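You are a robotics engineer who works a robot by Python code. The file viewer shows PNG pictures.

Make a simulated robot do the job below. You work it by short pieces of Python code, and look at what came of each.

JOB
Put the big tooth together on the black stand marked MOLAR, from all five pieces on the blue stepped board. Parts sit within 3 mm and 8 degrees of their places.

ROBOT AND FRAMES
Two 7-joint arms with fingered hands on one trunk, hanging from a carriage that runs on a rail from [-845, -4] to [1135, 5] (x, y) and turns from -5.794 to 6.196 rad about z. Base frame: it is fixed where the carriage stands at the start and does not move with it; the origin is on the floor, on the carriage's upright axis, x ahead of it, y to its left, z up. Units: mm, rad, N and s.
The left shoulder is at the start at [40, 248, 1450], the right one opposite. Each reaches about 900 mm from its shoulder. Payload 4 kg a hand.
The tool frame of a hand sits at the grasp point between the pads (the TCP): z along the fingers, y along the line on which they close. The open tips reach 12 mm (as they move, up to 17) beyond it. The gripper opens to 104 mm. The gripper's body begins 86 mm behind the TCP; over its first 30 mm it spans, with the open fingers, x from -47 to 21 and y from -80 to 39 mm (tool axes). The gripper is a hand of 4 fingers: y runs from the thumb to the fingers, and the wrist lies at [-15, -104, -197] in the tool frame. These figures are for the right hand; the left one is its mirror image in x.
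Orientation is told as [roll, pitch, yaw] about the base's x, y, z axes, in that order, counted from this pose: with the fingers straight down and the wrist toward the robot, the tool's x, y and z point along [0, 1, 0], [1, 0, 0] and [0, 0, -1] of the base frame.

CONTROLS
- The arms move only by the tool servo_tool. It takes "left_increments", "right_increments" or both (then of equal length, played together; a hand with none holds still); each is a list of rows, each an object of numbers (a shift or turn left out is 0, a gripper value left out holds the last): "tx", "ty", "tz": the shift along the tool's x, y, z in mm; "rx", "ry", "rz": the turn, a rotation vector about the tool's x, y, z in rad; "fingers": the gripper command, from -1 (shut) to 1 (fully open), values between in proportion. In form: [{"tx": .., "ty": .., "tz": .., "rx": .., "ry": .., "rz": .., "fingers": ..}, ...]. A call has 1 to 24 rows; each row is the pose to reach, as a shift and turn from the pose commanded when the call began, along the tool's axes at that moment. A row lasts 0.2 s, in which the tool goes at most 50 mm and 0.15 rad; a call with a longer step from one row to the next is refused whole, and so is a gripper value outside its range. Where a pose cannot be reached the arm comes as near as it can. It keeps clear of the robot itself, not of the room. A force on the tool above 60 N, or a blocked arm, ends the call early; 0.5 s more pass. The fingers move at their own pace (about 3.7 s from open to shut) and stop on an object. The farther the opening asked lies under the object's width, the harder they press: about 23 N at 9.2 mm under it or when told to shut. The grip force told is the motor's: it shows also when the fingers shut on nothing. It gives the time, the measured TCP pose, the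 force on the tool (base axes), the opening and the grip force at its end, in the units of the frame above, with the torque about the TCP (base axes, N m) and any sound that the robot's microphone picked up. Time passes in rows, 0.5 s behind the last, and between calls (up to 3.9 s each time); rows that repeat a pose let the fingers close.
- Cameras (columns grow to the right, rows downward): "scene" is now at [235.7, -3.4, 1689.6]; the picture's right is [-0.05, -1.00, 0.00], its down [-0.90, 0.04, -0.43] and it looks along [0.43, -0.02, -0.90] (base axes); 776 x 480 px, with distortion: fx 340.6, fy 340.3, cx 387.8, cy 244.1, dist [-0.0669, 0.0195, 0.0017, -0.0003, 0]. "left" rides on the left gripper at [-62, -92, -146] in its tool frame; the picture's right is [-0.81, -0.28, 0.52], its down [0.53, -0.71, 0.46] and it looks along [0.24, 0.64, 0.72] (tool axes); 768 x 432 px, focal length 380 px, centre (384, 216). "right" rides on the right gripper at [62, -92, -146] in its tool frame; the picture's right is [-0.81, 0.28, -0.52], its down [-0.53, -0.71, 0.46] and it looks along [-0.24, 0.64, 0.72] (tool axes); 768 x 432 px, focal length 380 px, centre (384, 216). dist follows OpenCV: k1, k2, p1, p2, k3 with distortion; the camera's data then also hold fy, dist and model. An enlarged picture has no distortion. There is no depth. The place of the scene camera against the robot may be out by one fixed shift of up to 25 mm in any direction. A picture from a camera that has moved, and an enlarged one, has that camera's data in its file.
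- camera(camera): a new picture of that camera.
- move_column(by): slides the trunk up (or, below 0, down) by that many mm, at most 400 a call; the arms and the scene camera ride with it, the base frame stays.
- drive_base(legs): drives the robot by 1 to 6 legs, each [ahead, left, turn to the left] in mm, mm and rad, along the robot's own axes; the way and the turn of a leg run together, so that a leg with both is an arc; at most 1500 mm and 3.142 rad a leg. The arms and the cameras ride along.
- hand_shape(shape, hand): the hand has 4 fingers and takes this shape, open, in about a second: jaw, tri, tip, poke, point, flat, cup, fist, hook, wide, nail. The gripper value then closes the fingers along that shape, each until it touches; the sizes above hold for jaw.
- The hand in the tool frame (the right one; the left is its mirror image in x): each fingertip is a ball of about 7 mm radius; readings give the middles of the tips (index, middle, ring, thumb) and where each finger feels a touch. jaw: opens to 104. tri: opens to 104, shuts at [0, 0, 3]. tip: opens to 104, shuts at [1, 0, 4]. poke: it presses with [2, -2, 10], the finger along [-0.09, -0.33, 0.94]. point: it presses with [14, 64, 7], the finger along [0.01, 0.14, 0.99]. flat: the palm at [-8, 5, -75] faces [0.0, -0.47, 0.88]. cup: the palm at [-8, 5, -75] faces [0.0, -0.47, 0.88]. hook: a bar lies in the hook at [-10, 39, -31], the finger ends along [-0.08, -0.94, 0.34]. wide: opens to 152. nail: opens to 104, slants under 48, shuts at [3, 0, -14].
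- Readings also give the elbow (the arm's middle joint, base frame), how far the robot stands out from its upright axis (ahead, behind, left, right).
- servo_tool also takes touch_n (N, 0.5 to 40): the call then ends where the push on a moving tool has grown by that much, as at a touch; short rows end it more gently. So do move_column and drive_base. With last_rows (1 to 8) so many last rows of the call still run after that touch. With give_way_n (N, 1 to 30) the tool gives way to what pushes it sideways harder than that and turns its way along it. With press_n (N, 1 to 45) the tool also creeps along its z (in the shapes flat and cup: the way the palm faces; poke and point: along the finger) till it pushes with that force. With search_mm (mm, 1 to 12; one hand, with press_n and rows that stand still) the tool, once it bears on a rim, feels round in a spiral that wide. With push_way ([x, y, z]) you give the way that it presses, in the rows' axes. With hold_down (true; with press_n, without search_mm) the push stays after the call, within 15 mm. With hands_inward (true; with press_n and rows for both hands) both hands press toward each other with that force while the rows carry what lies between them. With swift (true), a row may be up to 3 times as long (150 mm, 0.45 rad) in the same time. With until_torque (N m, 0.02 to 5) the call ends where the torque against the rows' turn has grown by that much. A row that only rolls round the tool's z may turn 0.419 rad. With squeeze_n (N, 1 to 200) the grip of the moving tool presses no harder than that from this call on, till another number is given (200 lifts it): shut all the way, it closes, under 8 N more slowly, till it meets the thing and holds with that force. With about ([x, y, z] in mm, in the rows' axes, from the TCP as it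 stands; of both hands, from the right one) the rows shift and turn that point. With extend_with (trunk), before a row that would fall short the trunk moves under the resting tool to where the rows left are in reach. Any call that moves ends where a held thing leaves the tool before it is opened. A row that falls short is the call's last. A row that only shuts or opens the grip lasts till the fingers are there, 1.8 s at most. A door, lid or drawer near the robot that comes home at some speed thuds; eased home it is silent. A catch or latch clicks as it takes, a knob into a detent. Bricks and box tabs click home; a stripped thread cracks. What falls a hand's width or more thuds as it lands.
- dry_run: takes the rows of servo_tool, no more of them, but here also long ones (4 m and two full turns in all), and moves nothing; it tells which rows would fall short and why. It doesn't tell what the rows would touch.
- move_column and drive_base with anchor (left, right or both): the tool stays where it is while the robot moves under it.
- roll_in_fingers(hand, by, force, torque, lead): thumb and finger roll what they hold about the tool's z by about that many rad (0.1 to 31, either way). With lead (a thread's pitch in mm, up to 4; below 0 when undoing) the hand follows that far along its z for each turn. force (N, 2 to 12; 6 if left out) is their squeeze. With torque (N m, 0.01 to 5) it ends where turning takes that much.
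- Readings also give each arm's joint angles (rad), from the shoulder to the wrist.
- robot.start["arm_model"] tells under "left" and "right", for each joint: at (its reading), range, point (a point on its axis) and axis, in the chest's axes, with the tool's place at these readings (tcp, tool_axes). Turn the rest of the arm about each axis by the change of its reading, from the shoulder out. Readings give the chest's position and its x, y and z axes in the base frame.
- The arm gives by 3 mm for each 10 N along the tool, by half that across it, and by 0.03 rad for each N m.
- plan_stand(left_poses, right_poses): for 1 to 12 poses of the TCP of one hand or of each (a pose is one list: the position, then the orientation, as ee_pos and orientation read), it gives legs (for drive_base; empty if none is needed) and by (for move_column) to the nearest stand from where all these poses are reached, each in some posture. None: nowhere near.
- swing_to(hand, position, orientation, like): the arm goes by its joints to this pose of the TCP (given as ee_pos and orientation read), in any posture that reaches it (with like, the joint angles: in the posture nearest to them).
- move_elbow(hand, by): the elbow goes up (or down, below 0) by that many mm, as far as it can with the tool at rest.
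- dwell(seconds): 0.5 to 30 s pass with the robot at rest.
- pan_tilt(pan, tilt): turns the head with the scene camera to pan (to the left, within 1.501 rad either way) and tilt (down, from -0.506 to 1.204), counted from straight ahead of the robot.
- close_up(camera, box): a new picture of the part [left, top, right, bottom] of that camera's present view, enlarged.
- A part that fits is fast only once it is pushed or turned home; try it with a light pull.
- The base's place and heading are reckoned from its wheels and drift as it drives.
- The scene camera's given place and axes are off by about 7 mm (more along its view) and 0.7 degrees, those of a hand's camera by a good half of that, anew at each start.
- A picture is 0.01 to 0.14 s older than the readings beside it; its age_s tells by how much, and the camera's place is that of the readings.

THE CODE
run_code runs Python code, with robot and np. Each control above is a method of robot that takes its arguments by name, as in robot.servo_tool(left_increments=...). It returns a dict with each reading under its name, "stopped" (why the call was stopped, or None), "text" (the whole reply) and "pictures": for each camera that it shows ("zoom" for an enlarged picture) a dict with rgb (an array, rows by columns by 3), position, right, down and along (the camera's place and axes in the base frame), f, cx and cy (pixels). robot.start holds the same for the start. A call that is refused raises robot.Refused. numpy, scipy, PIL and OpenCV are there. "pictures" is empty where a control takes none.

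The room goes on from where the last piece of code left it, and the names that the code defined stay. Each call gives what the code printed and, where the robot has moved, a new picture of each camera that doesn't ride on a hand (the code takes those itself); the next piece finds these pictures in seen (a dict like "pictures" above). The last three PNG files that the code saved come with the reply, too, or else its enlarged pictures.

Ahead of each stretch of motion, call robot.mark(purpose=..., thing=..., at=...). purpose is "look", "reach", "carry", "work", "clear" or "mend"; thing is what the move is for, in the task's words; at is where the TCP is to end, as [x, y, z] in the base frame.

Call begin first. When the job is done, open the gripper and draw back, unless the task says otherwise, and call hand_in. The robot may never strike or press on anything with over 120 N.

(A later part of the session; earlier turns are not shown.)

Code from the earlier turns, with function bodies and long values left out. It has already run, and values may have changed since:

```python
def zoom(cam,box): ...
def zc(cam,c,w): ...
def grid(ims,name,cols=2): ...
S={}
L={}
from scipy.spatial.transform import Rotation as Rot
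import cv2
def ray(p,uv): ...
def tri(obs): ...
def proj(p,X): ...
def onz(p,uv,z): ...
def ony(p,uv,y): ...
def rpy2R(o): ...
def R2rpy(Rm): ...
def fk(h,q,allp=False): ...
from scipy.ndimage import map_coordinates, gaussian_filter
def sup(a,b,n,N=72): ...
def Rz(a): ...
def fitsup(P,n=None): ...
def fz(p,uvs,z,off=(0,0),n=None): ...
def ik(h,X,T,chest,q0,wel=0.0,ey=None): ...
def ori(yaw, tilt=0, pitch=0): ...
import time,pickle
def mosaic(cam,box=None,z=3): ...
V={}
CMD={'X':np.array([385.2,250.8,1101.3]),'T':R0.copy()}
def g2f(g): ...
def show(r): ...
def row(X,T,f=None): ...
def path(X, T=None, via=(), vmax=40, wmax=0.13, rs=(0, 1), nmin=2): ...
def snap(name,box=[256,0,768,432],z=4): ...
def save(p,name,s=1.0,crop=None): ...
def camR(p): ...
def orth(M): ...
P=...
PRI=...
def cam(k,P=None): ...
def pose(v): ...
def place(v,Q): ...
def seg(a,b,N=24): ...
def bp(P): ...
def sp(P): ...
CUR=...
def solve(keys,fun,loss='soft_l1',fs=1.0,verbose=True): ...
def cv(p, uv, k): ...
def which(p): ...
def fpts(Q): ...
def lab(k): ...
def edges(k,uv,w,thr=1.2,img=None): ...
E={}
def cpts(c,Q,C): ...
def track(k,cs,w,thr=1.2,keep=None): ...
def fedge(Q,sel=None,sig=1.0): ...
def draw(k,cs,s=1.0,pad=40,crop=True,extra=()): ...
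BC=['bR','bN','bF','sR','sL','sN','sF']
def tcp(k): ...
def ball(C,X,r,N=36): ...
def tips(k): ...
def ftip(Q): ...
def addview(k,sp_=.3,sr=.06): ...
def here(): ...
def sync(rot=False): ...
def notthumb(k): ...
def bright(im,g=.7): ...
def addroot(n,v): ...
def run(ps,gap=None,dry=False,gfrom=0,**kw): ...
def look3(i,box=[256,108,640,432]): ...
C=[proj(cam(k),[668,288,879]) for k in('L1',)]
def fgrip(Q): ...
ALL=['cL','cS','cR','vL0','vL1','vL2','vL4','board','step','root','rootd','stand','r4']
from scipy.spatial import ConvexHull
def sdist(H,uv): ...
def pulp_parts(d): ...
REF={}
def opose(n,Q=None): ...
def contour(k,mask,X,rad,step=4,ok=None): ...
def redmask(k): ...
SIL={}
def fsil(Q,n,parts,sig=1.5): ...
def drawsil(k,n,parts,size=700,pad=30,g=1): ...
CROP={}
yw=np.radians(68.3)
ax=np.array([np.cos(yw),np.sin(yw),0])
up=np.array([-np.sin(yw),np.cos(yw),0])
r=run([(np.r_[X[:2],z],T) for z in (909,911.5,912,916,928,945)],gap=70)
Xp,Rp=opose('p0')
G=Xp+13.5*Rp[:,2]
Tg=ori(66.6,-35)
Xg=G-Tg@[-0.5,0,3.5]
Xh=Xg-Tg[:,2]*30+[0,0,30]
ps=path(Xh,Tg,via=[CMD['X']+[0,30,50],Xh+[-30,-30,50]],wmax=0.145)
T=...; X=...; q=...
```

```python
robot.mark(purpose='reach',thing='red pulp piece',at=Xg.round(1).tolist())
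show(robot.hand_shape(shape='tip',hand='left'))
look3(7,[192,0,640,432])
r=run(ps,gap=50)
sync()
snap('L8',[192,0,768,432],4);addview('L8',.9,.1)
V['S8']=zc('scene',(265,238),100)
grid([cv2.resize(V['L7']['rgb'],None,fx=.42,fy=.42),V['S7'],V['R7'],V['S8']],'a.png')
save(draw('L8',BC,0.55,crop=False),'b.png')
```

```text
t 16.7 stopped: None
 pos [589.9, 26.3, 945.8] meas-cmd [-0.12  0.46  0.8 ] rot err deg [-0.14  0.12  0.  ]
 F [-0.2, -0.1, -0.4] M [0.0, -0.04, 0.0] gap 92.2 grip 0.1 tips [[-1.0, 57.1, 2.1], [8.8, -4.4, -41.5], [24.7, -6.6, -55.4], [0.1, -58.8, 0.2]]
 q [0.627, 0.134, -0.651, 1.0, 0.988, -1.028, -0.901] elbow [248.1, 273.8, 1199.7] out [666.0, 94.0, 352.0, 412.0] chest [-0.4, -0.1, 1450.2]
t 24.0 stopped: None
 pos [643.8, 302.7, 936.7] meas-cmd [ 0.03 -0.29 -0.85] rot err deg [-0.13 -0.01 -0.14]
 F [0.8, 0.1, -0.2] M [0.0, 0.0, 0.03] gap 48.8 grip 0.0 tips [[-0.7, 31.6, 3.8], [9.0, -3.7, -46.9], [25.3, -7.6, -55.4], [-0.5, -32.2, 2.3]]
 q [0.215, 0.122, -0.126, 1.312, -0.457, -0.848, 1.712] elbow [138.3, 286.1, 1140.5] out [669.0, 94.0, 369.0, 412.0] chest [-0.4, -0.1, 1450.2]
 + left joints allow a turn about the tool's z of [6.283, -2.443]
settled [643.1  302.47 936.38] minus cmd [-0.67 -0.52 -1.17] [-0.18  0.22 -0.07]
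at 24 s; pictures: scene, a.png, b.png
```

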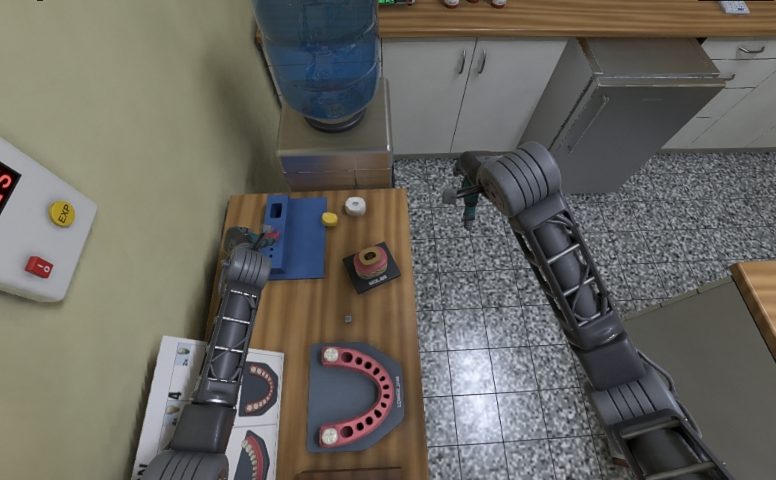

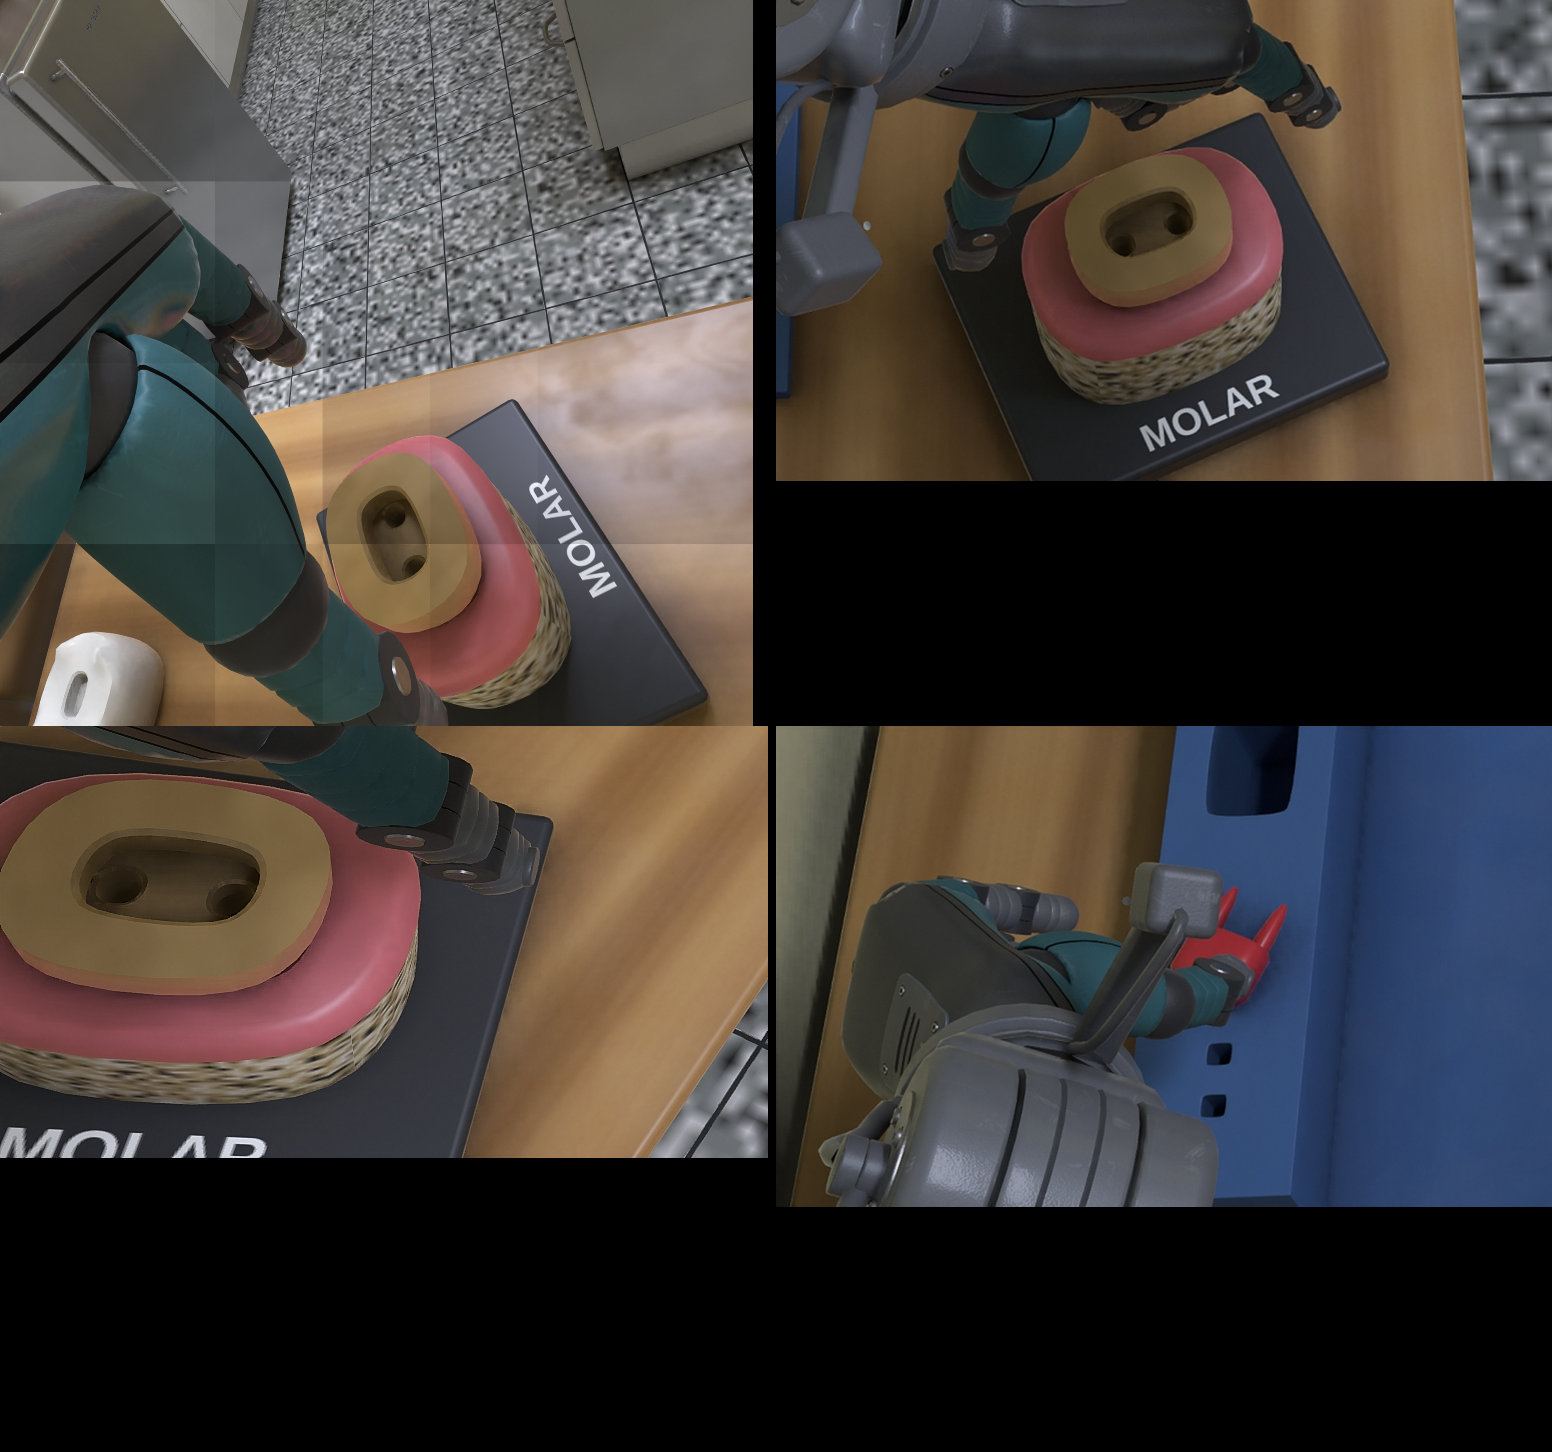

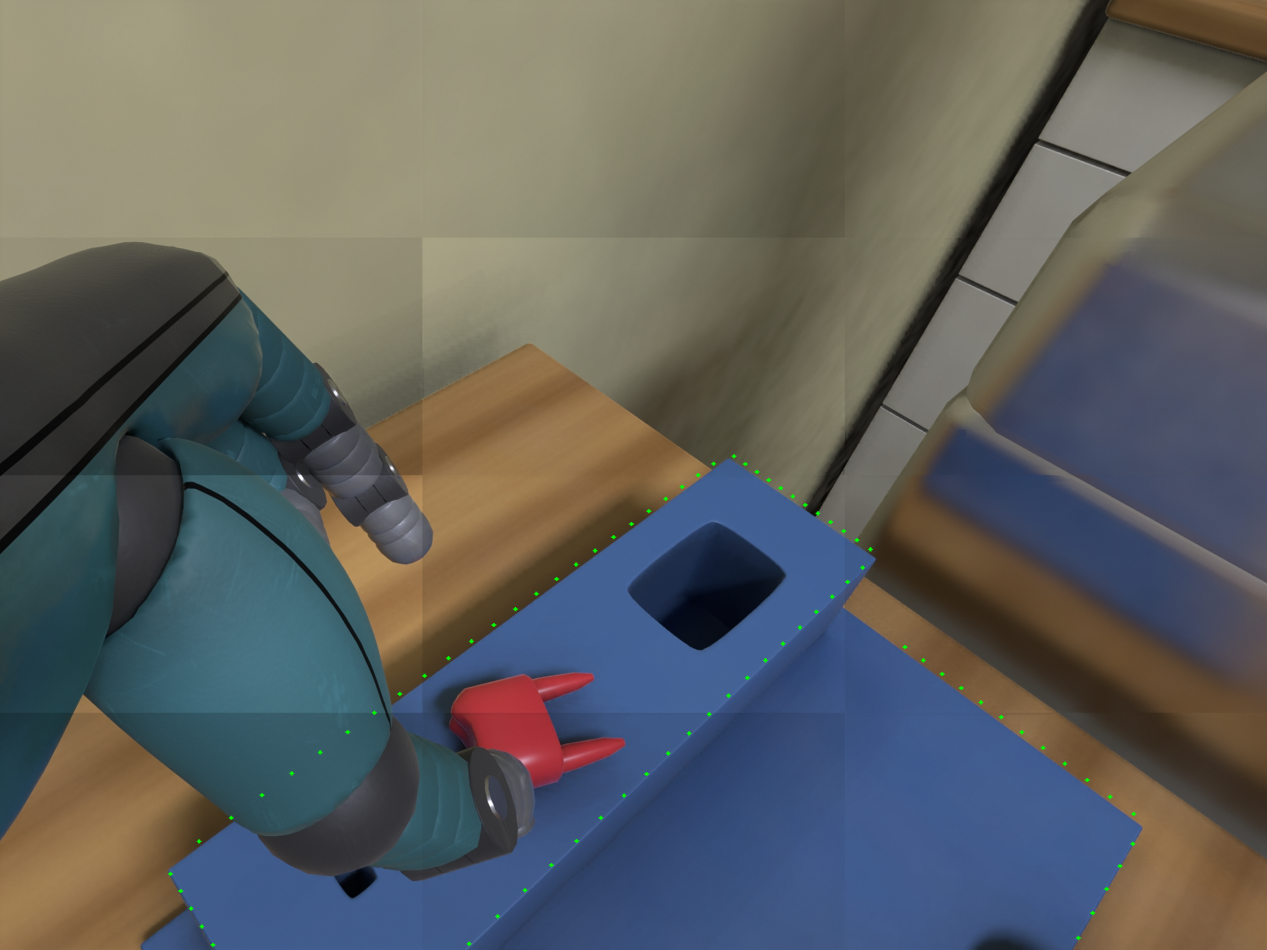

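```python
addview('L7',.9,.1);addroot('r7',[588.4,28.3,909.5,0,0,-67.3])
for w in (12,6,3):
    for k in('L7','S7','R7'): track(k,['r7t','r7c'],w if k=='L7' else min(w,5),thr=.6,keep=notthumb(k))
    solve(['r7','vL7'],lambda Q:fedge(Q,lambda k,c:c[:2]=='r7'),loss='cauchy',verbose=w==3)
    track('L8',['bR','bF','sR','sL','sF','sN'],w,keep=notthumb('L8'))
    solve(['vL8'],lambda Q:fedge(Q,lambda k,c:k=='L8'),loss='cauchy',verbose=w==3)
def nofing(k,rad=7):
    im=V[k]['rgb'].astype(int);mx=im.max(2);mn=im.min(2)
    teal=(im[...,1]>im[...,0]+10)&(im[...,2]<im[...,1]*1.25)
    grey=(mx-mn<0.2*mx+3)&(mx<175)&(mx>38)
    m=cv2.morphologyEx((teal|grey).astype(np.uint8),cv2.MORPH_OPEN,np.ones((5,5),np.uint8));m=cv2.dilate(m,np.ones((2*rad+1,2*rad+1),np.uint8))
    return lambda uv:m[uv[:,1].round().astype(int),uv[:,0].round().astype(int)]==0
SIL['L8','p0']=contour('L8',redmask('L8'),P['p0'][:3],36,step=6,ok=lambda uv:~((uv[:,0]<980)&(uv[:,1]>1350)))
ALL+=['vL7','vL8','r7','p0','pulpd']
def fall(Q): return fedge(Q,sig=2)+ftip(Q)+fgrip(Q)+[Q['root'][3:5]*10]+fsil(Q,'p0',pulp_parts(Q['pulpd']),3)
t0=time.time();solve(ALL,fall);print(time.time()-t0)
print('step top',P['board'][2]+P['step'][2])
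grid([drawsil('L8','p0',pulp_parts(P['pulpd'])),draw('L8',[],700,extra=[ball(cam('L8',{a:b for a,b in P.items() if a[0]=='c'}),tips('L8')[j],r_)+P['vL8'][:3] for j,r_ in((0,7),(3,8))])],'a.png')
```

```text
rms 0.45 242
  r7 [588.31  28.55 909.7   -0.07   0.6  -67.71] +- [0.06 0.06 0.19 0.23 0.23 0.27]
  vL7 [-1.17  0.84  0.51  0.05  0.06 -0.  ] +- [0.32 0.33 0.38 0.09 0.09 0.1 ]
rms 0.4 73
  vL8 [ 0.21  0.16  1.71  0.06 -0.04  0.08] +- [0.29 0.18 0.25 0.04 0.06 0.03]
rms 0.24 2080
  cL [-2.42  0.27  4.63  0.32 -0.09  0.33] +- [0.39 0.45 0.75 0.07 0.06 0.09]
  cS [-1.8  -7.25 -2.1   0.1  -0.06 -0.32] +- [1.59 1.05 1.28 0.07 0.11 0.09]
  cR [ 0.75  2.99  0.78  0.46 -0.02 -0.01] +- [1.14 0.85 1.26 0.11 0.16 0.14]
  vL0 [ 0.16  0.16 -0.34 -0.    0.   -0.  ] +- [0.49 0.51 0.59 0.07 0.05 0.05]
  vL1 [-0.1   0.15  0.07  0.03  0.08  0.01] +- [0.41 0.42 0.47 0.07 0.05 0.05]
  vL2 [ 0.11 -0.13 -0.76  0.    0.03 -0.01] +- [0.41 0.42 0.49 0.08 0.07 0.07]
  vL4 [ 0.12 -0.31 -0.12 -0.05 -0.03 -0.02] +- [0.55 0.55 0.61 0.09 0.09 0.1 ]
  board [565.43 157.5  826.7    0.36 259.78 169.  ] +- [0.63 0.43 1.16 0.1  0.58 0.1 ]
  step [ 14.91 105.21  44.14 229.64  59.75] +- [0.29 0.26 0.41 0.55 0.16]
  root [472.4  248.19 879.98  -0.     0.    13.41] +- [0.51 0.44 0.97 0.1  0.1  0.34]
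  rootd [26.87 21.99  2.59 14.72  9.31  2.9 ] +- [0.08 0.08 0.02 0.05 0.05 0.05]
  stand [588.49  28.08 891.34  22.77  27.01  15.23  10.85   2.73] +- [0.62 0.43 0.99 0.22 0.11 0.08 0.07 0.07]
  r4 [587.33  28.33 955.38   1.79   1.24 -67.55] +- [0.6  0.42 0.91 0.53 0.39 0.52]
  vL7 [-0.84  0.54  0.12  0.02  0.03 -0.  ] +- [0.56 0.58 0.65 0.1  0.09 0.1 ]
  vL8 [-0.09  0.27  0.85  0.01 -0.08  0.03] +- [0.57 0.57 0.56 0.08 0.08 0.07]
  r7 [588.45  28.12 909.54  -0.03   0.58 -67.73] +- [0.61 0.43 1.01 0.49 0.4  0.48]
  p0 [674.44 289.35 880.41  -0.33   0.36  -1.63] +- [0.76 0.59 1.   0.68 0.44 0.31]
  pulpd [14.19  8.84 17.98 23.02 19.03 10.03  3.55  2.4  -0.92  8.05  4.23] +- [0.09 0.17 0.22 0.19 0.29 0.08 0.1  0.07 0.15 0.18 0.26]
5.007595777511597
step top 870.8350796852634
at 24 s; pictures: a.png
```

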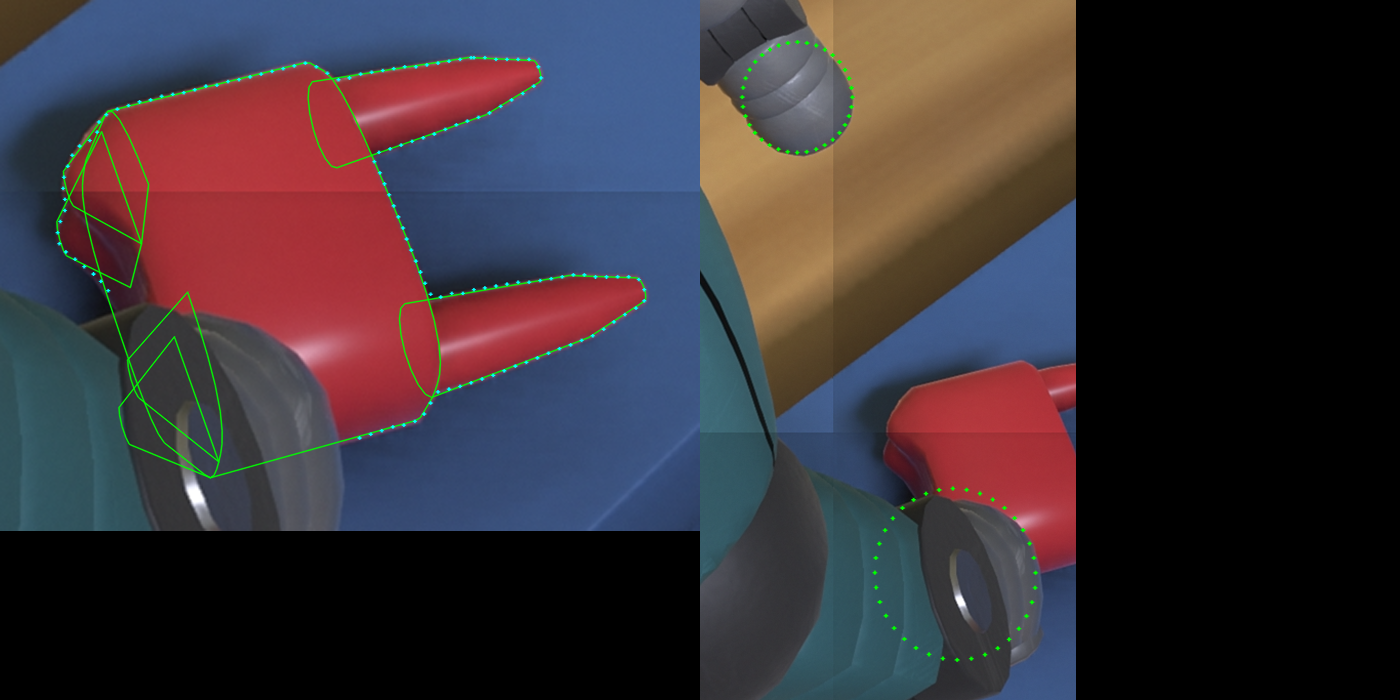

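```python
def htrue(k):
    X,T=tcp(k);c=P['v'+k];dR=Rot.from_rotvec(np.radians(c[3:])).as_matrix()
    return V[k]['position']+c[:3]+dR@(X-V[k]['position']),dR@T
Xp,Rp=opose('p0');G=Xp+12.3*Rp[:,2];G[2]=880.0
Xg=G-Tg@[-0.7,0,3.3]
print(Xg,htrue('L8')[0]-CMD['X'])
r=run(path(Xg+[0.5,0.2,0.2],Tg,via=[Xg+[0,0,25]],vmax=18))
sync()
snap('L9',[256,108,768,432],4);addview('L9',.9,.1)
for w in (12,6,3):
    track('L9',['bR','bF','sR','sL','sF'],w,keep=notthumb('L9'))
    solve(['vL9'],lambda Q:fedge(Q,lambda k,c:k=='L9'),loss='cauchy',verbose=w==3)
X,T=htrue('L9');print(X,X-Xg)
print('tips in pulp frame',(X+np.array(r['left_fingertips'])[[0,3]]@T.T-Xp)@Rp)
grid([drawsil('L9','p0',pulp_parts(P['pulpd']),pad=200),draw('L9',BC,800,crop=False)],'a.png')
```

```text
[660.88 295.2  882.3 ] [-0.58 -0.18 -0.22]
t 25.6 stopped: None
 pos [661.6, 295.0, 882.5] meas-cmd [ 0.22 -0.4  -0.  ] rot err deg [-0.05 -0.11 -0.02]
 F [-0.4, 0.3, 0.3] M [0.03, -0.03, -0.04] gap 48.9 grip 0.1 tips [[-0.7, 31.6, 3.8], [9.0, -3.7, -46.9], [25.3, -7.6, -55.4], [-0.5, -32.2, 2.3]]
 q [0.367, 0.225, -0.41, 1.0, -0.464, -0.754, 2.053] elbow [180.3, 306.5, 1163.2] out [687.0, 94.0, 380.0, 412.0] chest [-0.3, -0.1, 1450.8]
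 + left_touch [[2.7, 33.3, 9.5], None, None, None]
 + left joints allow a turn about the tool's z of [0.873, -1.396]
settled [660.9  293.98 882.14] minus cmd [-0.48 -1.42 -0.36] [-0.1   0.07 -0.07]
rms 0.21 65
  vL9 [-0.23  0.31  0.27  0.06  0.01  0.  ] +- [0.34 0.12 0.23 0.04 0.07 0.03]
[660.64 294.44 882.47] [-0.24 -0.76  0.17]
tips in pulp frame [[ 30.81   0.49  11.86]
 [-33.    -0.21  13.04]]
at 26 s; pictures: scene, a.png
```

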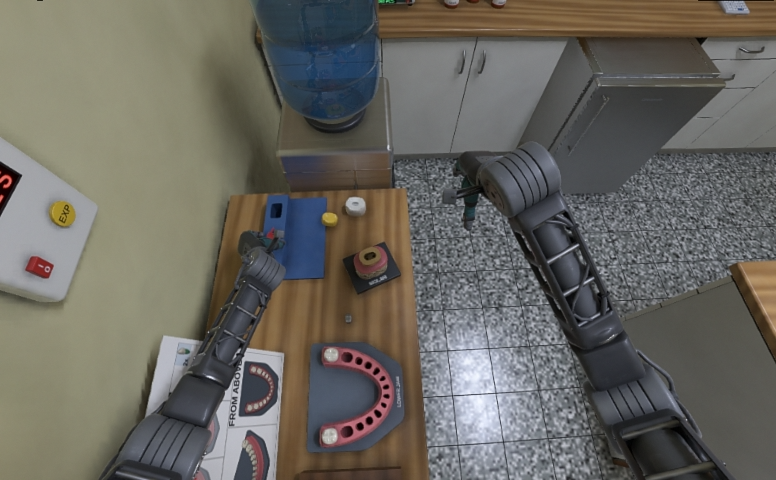

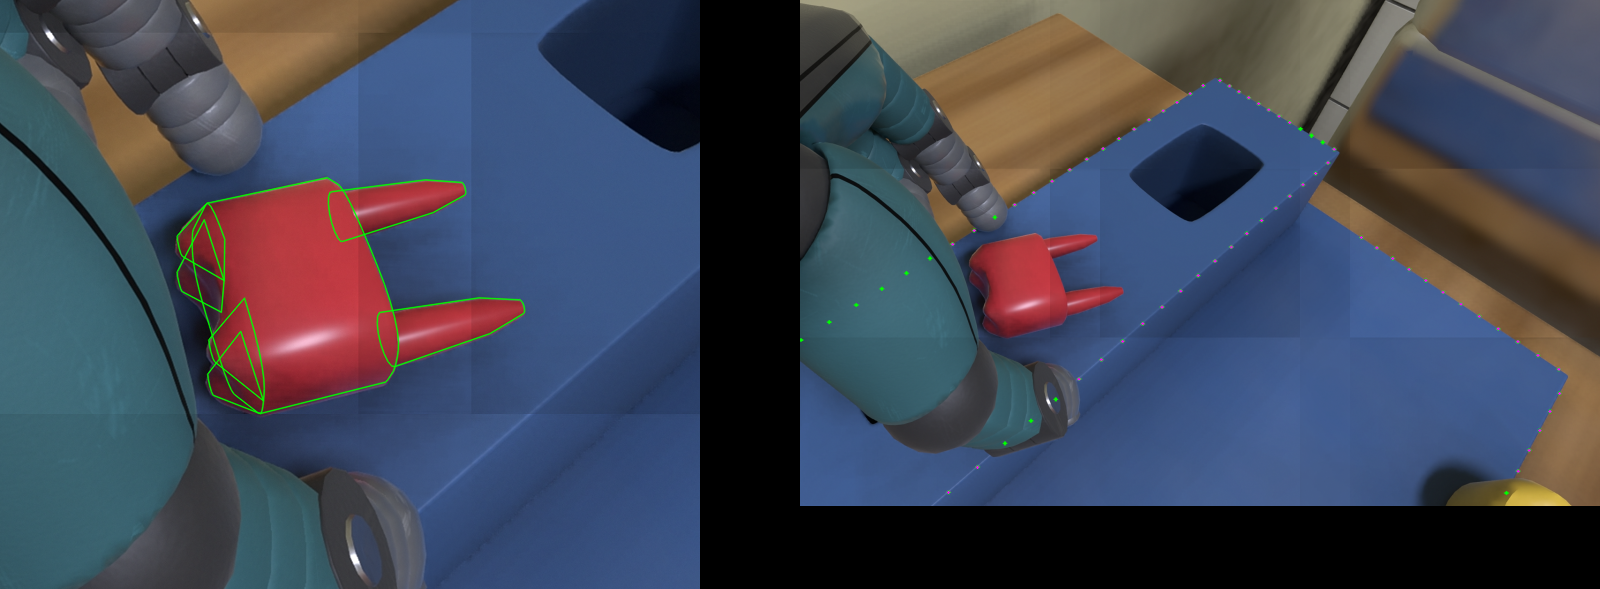

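```python
X=CMD['X']+[0.2,0.6,1.0]
r=run([(X,Tg)]*7,gap=0,squeeze_n=5)
sync()
snap('L10',[256,108,768,432],4);addview('L10',.9,.1)
for w in (12,6,3):
    track('L10',['bR','bF','sR','sL','sF'],w,keep=notthumb('L10'))
    solve(['vL10'],lambda Q:fedge(Q,lambda k,c:k=='L10'),loss='cauchy',verbose=w==3)
X,T=htrue('L10');print(X,X-Xg)
print('tips in pulp frame',(X+np.array(r['left_fingertips'])[[0,3]]@T.T-Xp)@Rp)
grid([drawsil('L10','p0',pulp_parts(P['pulpd']),pad=140,size=900)],'a.png',1)
```

```text
t 27.3 stopped: None
 pos [660.0, 295.3, 883.3] meas-cmd [-1.58 -0.7  -0.2 ] rot err deg [-0.03 -0.06 -0.14]
 F [0.0, -1.0, -0.9] M [0.07, -0.03, 0.11] gap 46.5 grip 5.3 tips [[-0.3, 30.3, 3.7], [8.9, -3.3, -55.3], [25.7, -5.6, -62.9], [-0.3, -31.6, 3.0]]
 q [0.367, 0.227, -0.408, 1.004, -0.464, -0.757, 2.049] elbow [180.3, 306.5, 1163.2] out [686.0, 94.0, 380.0, 412.0] chest [-0.5, -0.2, 1450.8]
 + left_mean force [-0.04, -0.82, -0.06]
 + left_touch [[2.6, 32.4, 11.1], None, None, [5.2, -34.3, 10.8]]
 + left joints allow a turn about the tool's z of [0.873, -1.396]
settled [661.67 294.54 883.64] minus cmd [ 0.09 -1.46  0.14] [ 0.02  0.04 -0.13]
rms 0.33 66
  vL10 [-1.07  0.59 -0.52  0.01  0.06  0.11] +- [0.34 0.13 0.23 0.03 0.07 0.03]
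[660.29 295.28 883.06] [-0.59  0.09  0.75]
tips in pulp frame [[ 30.14   0.04  12.93]
 [-31.76  -0.07  13.43]]
at 27 s; pictures: scene, a.png
```

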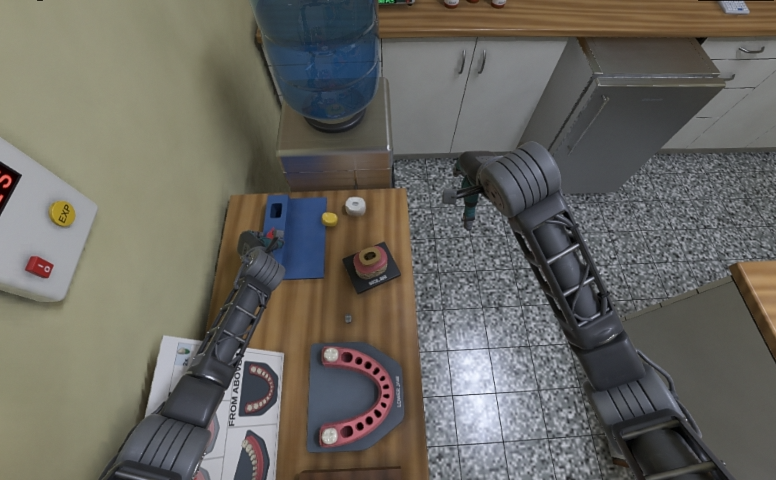

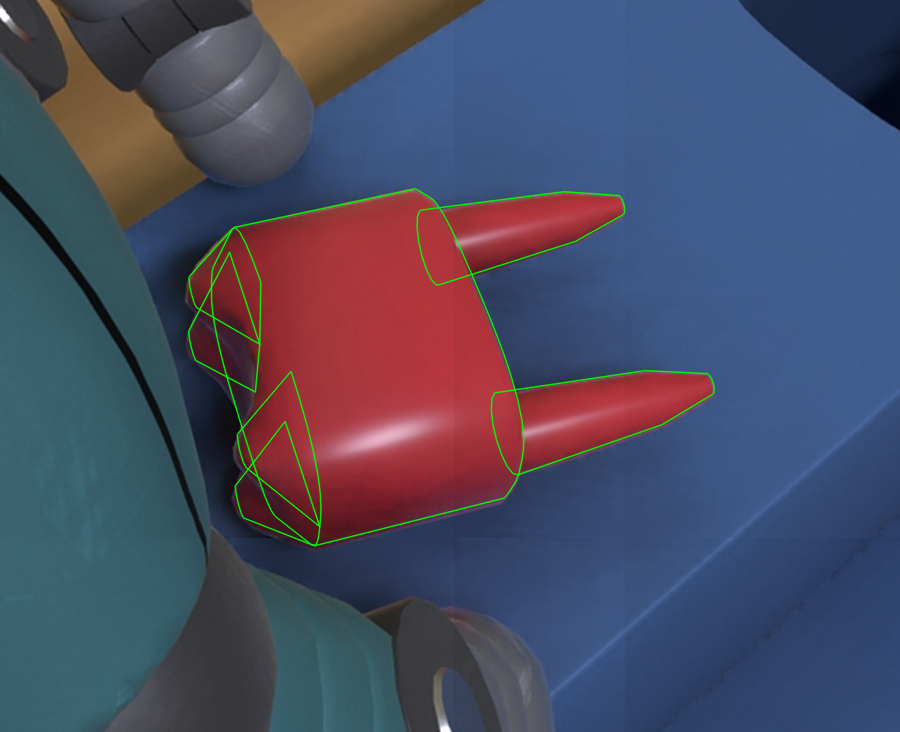

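```python
X=CMD['X']+[0.6,-0.2,1.8]
r=run([(X,Tg)]*7,gap=0,squeeze_n=5)
sync()
def lookboard(k,cs=['bR','bF','sR','sL','sF'],box=[256,108,768,432]):
    snap(k,box,4);addview(k,.9,.1)
    for w in (14,6,3):
        track(k,cs,w,keep=notthumb(k))
        solve(['v'+k],lambda Q:fedge(Q,lambda kk,c:kk==k),loss='cauchy',verbose=w==3)
lookboard('L11')
X,T=htrue('L11');print(X,X-Xg)
print('tips in pulp frame',(X+np.array(r['left_fingertips'])[[0,3]]@T.T-Xp)@Rp)
grid([drawsil('L11','p0',pulp_parts(P['pulpd']),pad=140,size=900)],'a.png',1)
```

```text
t 28.2 stopped: stopped in row 4 (left hand): the held thing left the tool; the commanded pose is now the measured one
 pos [661.3, 295.0, 884.3] meas-cmd [-0.64 -0.88 -0.27] rot err deg [-0.13 -0.01 -0.25]
 F [0.6, 0.3, 0.3] M [0.04, -0.01, -0.02] gap 30.7 grip 0.1 tips [[-0.8, 21.5, 4.0], [9.0, -4.0, -50.1], [25.9, -6.8, -57.9], [-0.2, -22.4, 3.0]]
 q [0.367, 0.229, -0.407, 1.009, -0.456, -0.759, 2.04] elbow [177.4, 311.0, 1163.1] out [684.0, 94.0, 381.0, 412.0] chest [-0.4, -0.1, 1450.8]
 + left_mean force [-0.08, 0.26, 0.1]
 + left joints allow a turn about the tool's z of [0.873, -1.396]
 + stopped in row 4 (left hand) the held thing left the tool; the commanded pose is now the measured one
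settled [660.62 295.94 885.1 ] minus cmd [-1.32  0.06  0.53] [-0.14  0.16 -0.19]
rms 0.32 67
  vL11 [ 0.65 -1.09 -0.17  0.07 -0.03  0.07] +- [0.35 0.12 0.24 0.04 0.07 0.03]
[661.26 295.11 885.05] [ 0.38 -0.09  2.74]
tips in pulp frame [[ 21.55  -1.9   11.37]
 [-22.35  -2.12  12.58]]
at 28 s; pictures: scene, a.png
```

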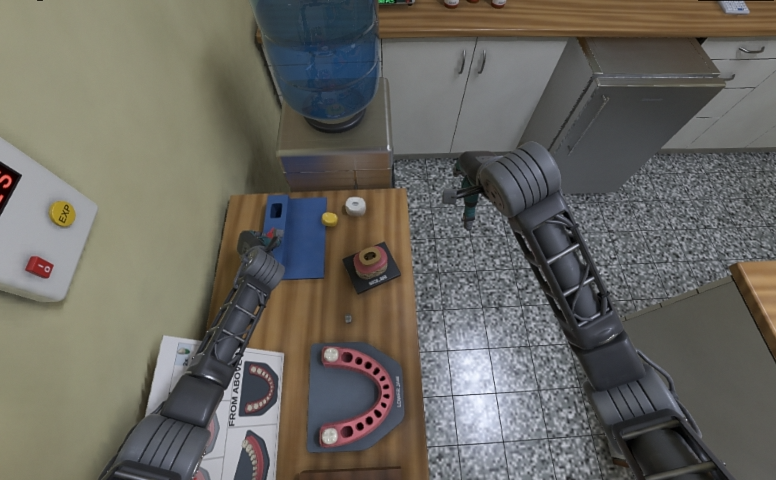

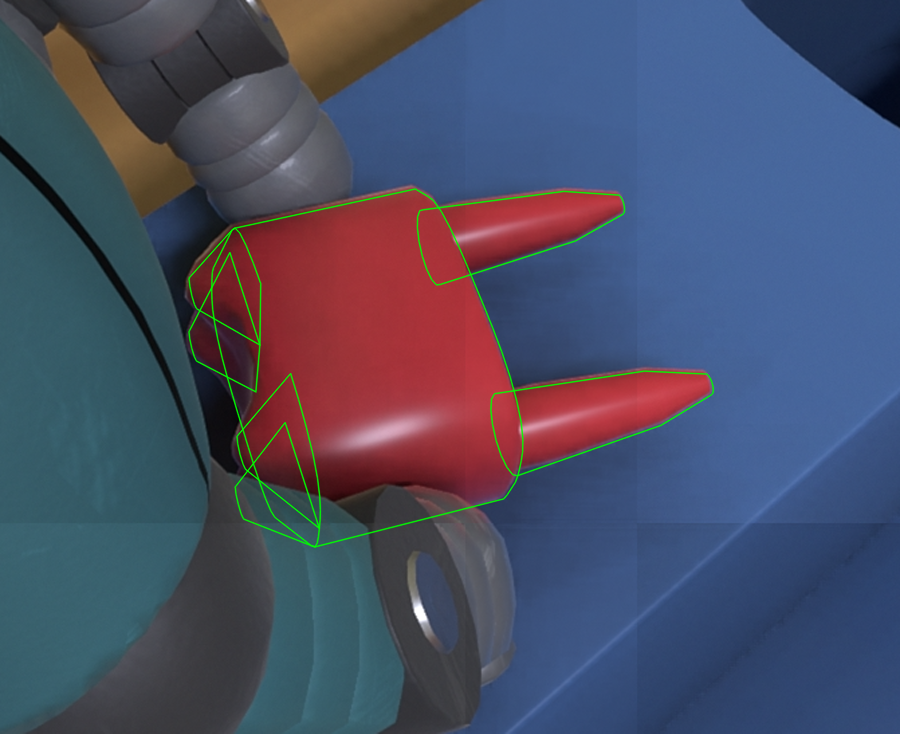

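```python
CMD['X']=np.array([661.2,295.2,884.8]);CMD['T']=Rot.from_rotvec(np.radians([-.13,.05,-.2])).as_matrix()@Tg
r=run([(CMD['X'].copy(),CMD['T'])]*3,gap=0,squeeze_n=5)
sync()
lookboard('L12')
X,T=htrue('L12');print(X,X-Xg)
print('tips in pulp frame',(X+np.array(r['left_fingertips'])[[0,3]]@T.T-Xp)@Rp)
grid([drawsil('L12','p0',pulp_parts(P['pulpd']),pad=140,size=900)],'a.png',1)
```

```text
t 29.4 stopped: None
 pos [661.2, 295.1, 884.2] meas-cmd [ 0.  -0.1 -0.6] rot err deg [-0.   -0.06 -0.05]
 F [0.4, 0.5, 0.7] M [-0.03, 0.01, 0.0] gap 24.8 grip 5.0 tips [[-0.4, 19.0, 4.0], [9.3, -4.5, -54.9], [24.1, -7.3, -62.8], [0.0, -20.0, 3.2]]
 q [0.367, 0.229, -0.407, 1.009, -0.456, -0.759, 2.04] elbow [177.4, 311.0, 1163.1] out [683.0, 94.0, 381.0, 412.0] chest [-0.4, -0.1, 1450.8]
 + left_mean force [-0.08, 0.0, 0.22]
 + left_touch [[0.0, 14.9, 4.0], None, None, [-0.6, -15.1, 2.6]]
 + left joints allow a turn about the tool's z of [0.873, -1.396]
settled [660.51 295.98 885.11] minus cmd [-0.69  0.78  0.31] [0.   0.11 0.01]
rms 0.3 67
  vL12 [ 0.66 -1.09 -0.29  0.07 -0.04  0.07] +- [0.35 0.12 0.24 0.04 0.07 0.03]
[661.18 295.15 884.94] [ 0.3  -0.05  2.64]
tips in pulp frame [[ 19.05  -1.55  11.8 ]
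 [-19.95  -1.74  12.71]]
at 29 s; pictures: scene, a.png
```

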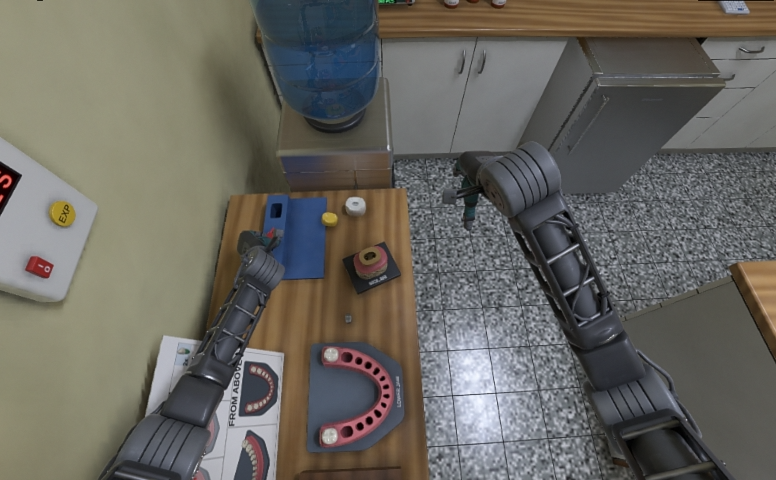

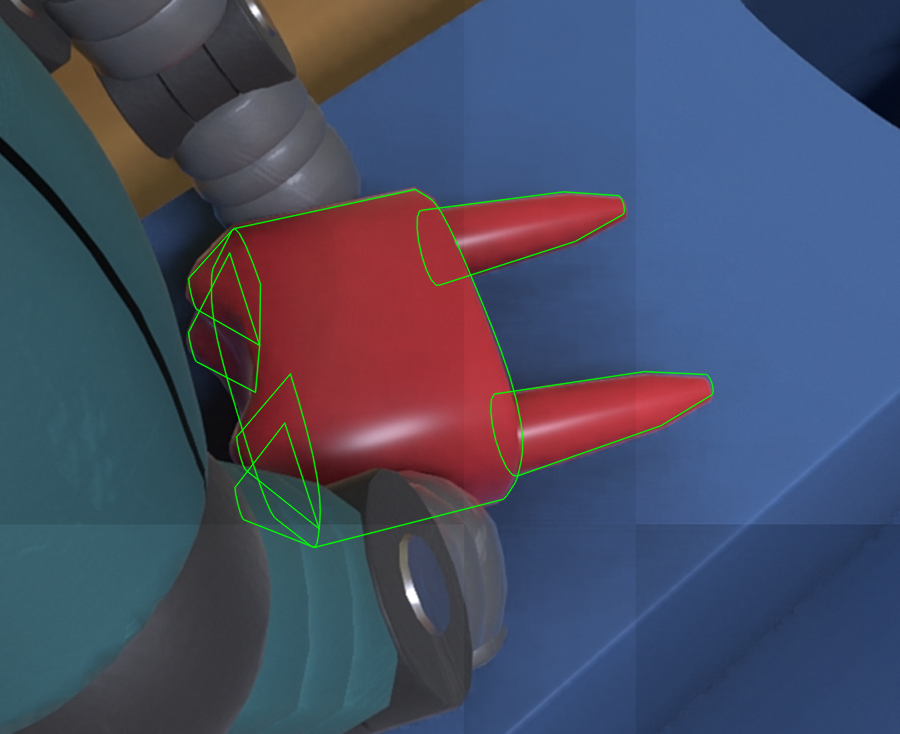

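```python
robot.mark(purpose='carry',thing='red pulp piece into the root',at=[586,27,919])
X12,T12=htrue('L12');inh=(T12.T@(Xp-X12),T12.T@Rp);print(inh)
r=run([(CMD['X']+[0,0,z],CMD['T']) for z in (4,12,24,34)])
sync()
lookboard('L13')
def fitpulp(n,ks,k0,inh,keys=(),oks={}):
    X,T=htrue(k0);REF[n]=T@inh[1];P[n]=np.r_[X+T@inh[0],0,0,0];PRI[n]=(P[n].copy(),np.array([2,2,2,6,6,6.]))
    for k in ks: SIL[k,n]=contour(k,redmask(k),P[n][:3],34,step=6,ok=oks.get(k,nofing(k)))
    solve([n]+list(keys),lambda Q:fsil(Q,n,pulp_parts(Q['pulpd'])),loss='cauchy')
    Xo,Ro=opose(n);new=(T.T@(Xo-X),T.T@Ro)
    print('in hand',new[0],'turn',np.degrees(Rot.from_matrix(new[1]@inh[1].T).as_rotvec()),'pinch in pulp',new[1].T@(np.array([-.3,0,3.5])-new[0]))
    return new
inh13=fitpulp('p13',['L13'],'L13',inh)
grid([drawsil('L13','p13',pulp_parts(P['pulpd']),pad=140,size=900)],'a.png',1)
```

```text
(array([-9.28, -0.02, 12.  ]), array([[ 0.01,  0.58,  0.82],
       [ 1.  , -0.01, -0.  ],
       [ 0.  ,  0.82, -0.58]]))
t 30.7 stopped: None
 pos [662.0, 294.6, 919.8] meas-cmd [ 0.8 -0.6  1. ] rot err deg [-0.   -0.06 -0.05]
 F [0.6, -0.5, 0.1] M [0.01, 0.01, -0.01] gap 24.5 grip 5.4 tips [[-0.4, 19.0, 4.0], [9.4, -3.1, -56.6], [25.0, -4.7, -64.2], [0.0, -20.0, 3.2]]
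 q [0.335, 0.257, -0.387, 1.161, -0.389, -0.855, 1.955] elbow [172.3, 319.4, 1160.0] out [683.0, 94.0, 391.0, 412.0] chest [-0.4, -0.2, 1450.8]
 + left_touch [[0.0, 15.1, 4.2], None, None, [0.4, -13.7, 2.5]]
 + left joints allow a turn about the tool's z of [2.443, -1.745]
settled [662.05 294.58 920.63] minus cmd [ 0.85 -0.62  1.83] [-0.01  0.09 -0.05]
rms 0.3 64
  vL13 [-0.37 -0.35 -0.97  0.02  0.03  0.15] +- [0.38 0.17 0.24 0.04 0.07 0.03]
rms 0.87 175
  p13 [675.14 289.03 914.03   0.38  -0.78  -1.42] +- [0.16 0.12 0.3  0.32 0.26 0.19]
in hand [-8.89  0.51 13.05] turn [ 0.27 -0.56  1.54] pinch in pulp [-0.76 -3.   12.47]
at 31 s; pictures: scene, a.png
```

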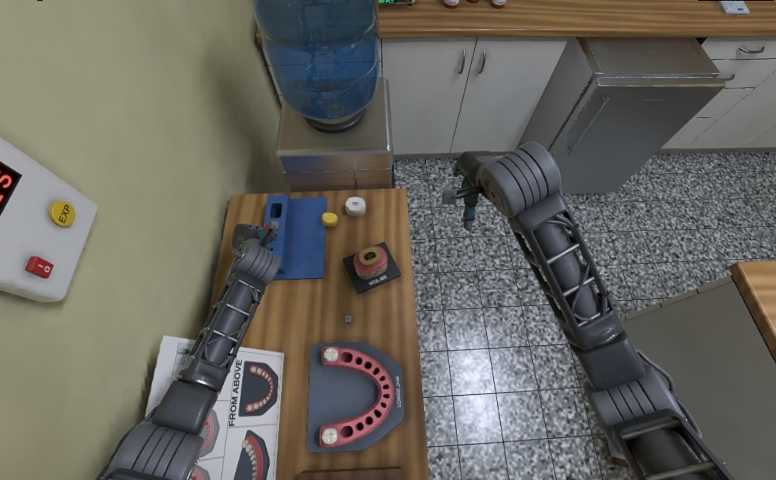

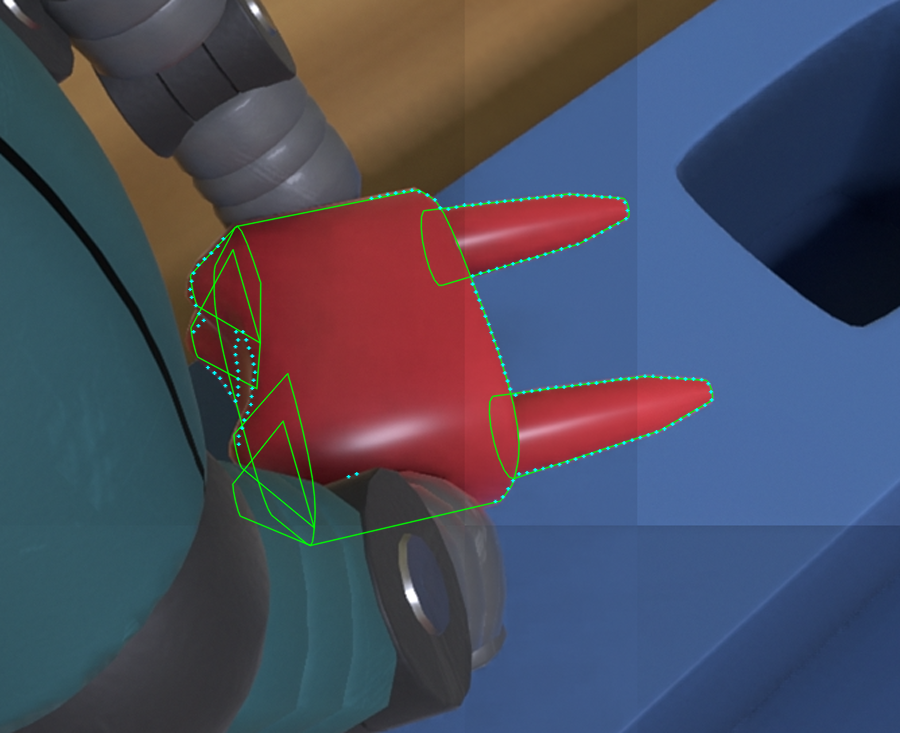

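```python
inhm=((inh[0]+inh13[0])/2,orth(inh[1]+2*inh13[1]))
RT=np.array([588.45,28.1,909.5]);Rd=Rz(np.radians(-67.6))
def hand_for(Xo,Ro,ih):
    T=Ro@ih[1].T;return Xo-T@ih[0],T
Xh,Th=hand_for(RT+[0,0,27],Rd,inhm);print(Xh,Th)
ps=path(Xh,Th,via=[CMD['X']+[-20,-30,60],Xh+[0,20,45]],wmax=0.142)
run(ps,dry=True)
print(np.array([X+T@[-62,-92,-146] for X,T in ps[::4]]).round())
print(robot.dry_run(left_increments=[row(*p) for p in ps]+[row(Xh-[0,0,33],Th)])['text'])
```

```text
[583.56  26.55 951.09] [[ 0.52  0.38  0.76]
 [ 0.23 -0.92  0.31]
 [ 0.82  0.01 -0.57]]
20 every row is in reach
left fingertips at the last pose, as now bent (base frame): [[595.0, 10.0, 949.0], [545.0, 14.0, 991.0], [547.0, 17.0, 1008.0], [579.0, 46.0, 949.0]]
[[ 590.  218. 1075.]
 [ 540.  152. 1070.]
 [ 480.   84. 1048.]
 [ 430.   42. 1019.]
 [ 405.   38.  993.]]
every row is in reach
left fingertips at the last pose, as now bent (base frame): [[595.0, 10.0, 916.0], [544.0, 14.0, 958.0], [547.0, 17.0, 975.0], [579.0, 46.0, 916.0]]
at 31 s; pictures: scene
```

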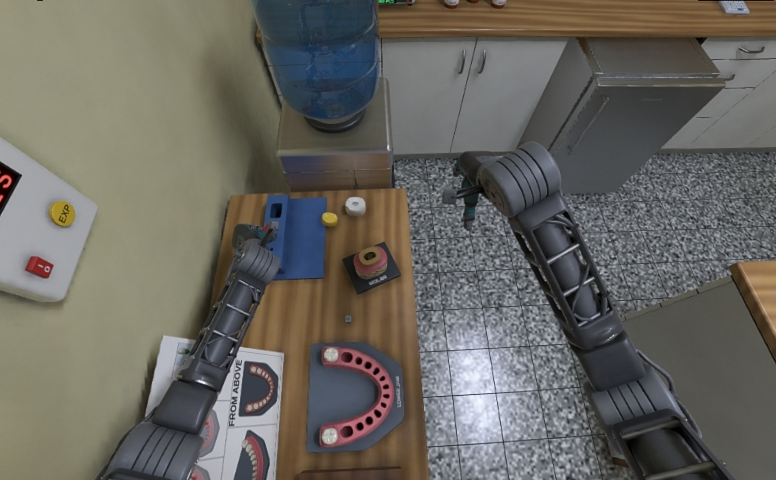

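```python
r=run(ps)
sync()
look3(14,[256,108,768,432]);addview('L14',.9,.1)
save(draw('L14',['r7t','r7c'],0.75,crop=False),'a.png');grid([V['S14'],V['R14']],'b.png')
```

```text
t 35.0 stopped: None
 pos [584.7, 26.4, 950.4] meas-cmd [ 1.14 -0.15 -0.69] rot err deg [-0.08 -0.07  0.  ]
 F [-0.9, 0.0, -0.5] M [0.02, 0.0, -0.03] gap 24.1 grip 4.5 tips [[-0.4, 19.0, 4.0], [9.4, -3.1, -56.6], [25.0, -4.7, -64.2], [0.0, -20.0, 3.2]]
 q [0.644, 0.396, -1.4, 1.421, -0.476, -0.691, 0.346] elbow [229.2, 344.2, 1206.2] out [666.0, 94.0, 420.0, 412.0] chest [-0.4, -0.1, 1450.8]
 + left_touch [[0.2, 14.8, 4.0], None, None, [-0.1, -13.5, 2.2]]
 + left joints allow a turn about the tool's z of [2.443, -1.571]
settled [583.59  25.87 951.38] minus cmd [ 0.04 -0.68  0.29] [0.06 0.   0.09]
at 35 s; pictures: scene, a.png, b.png
```

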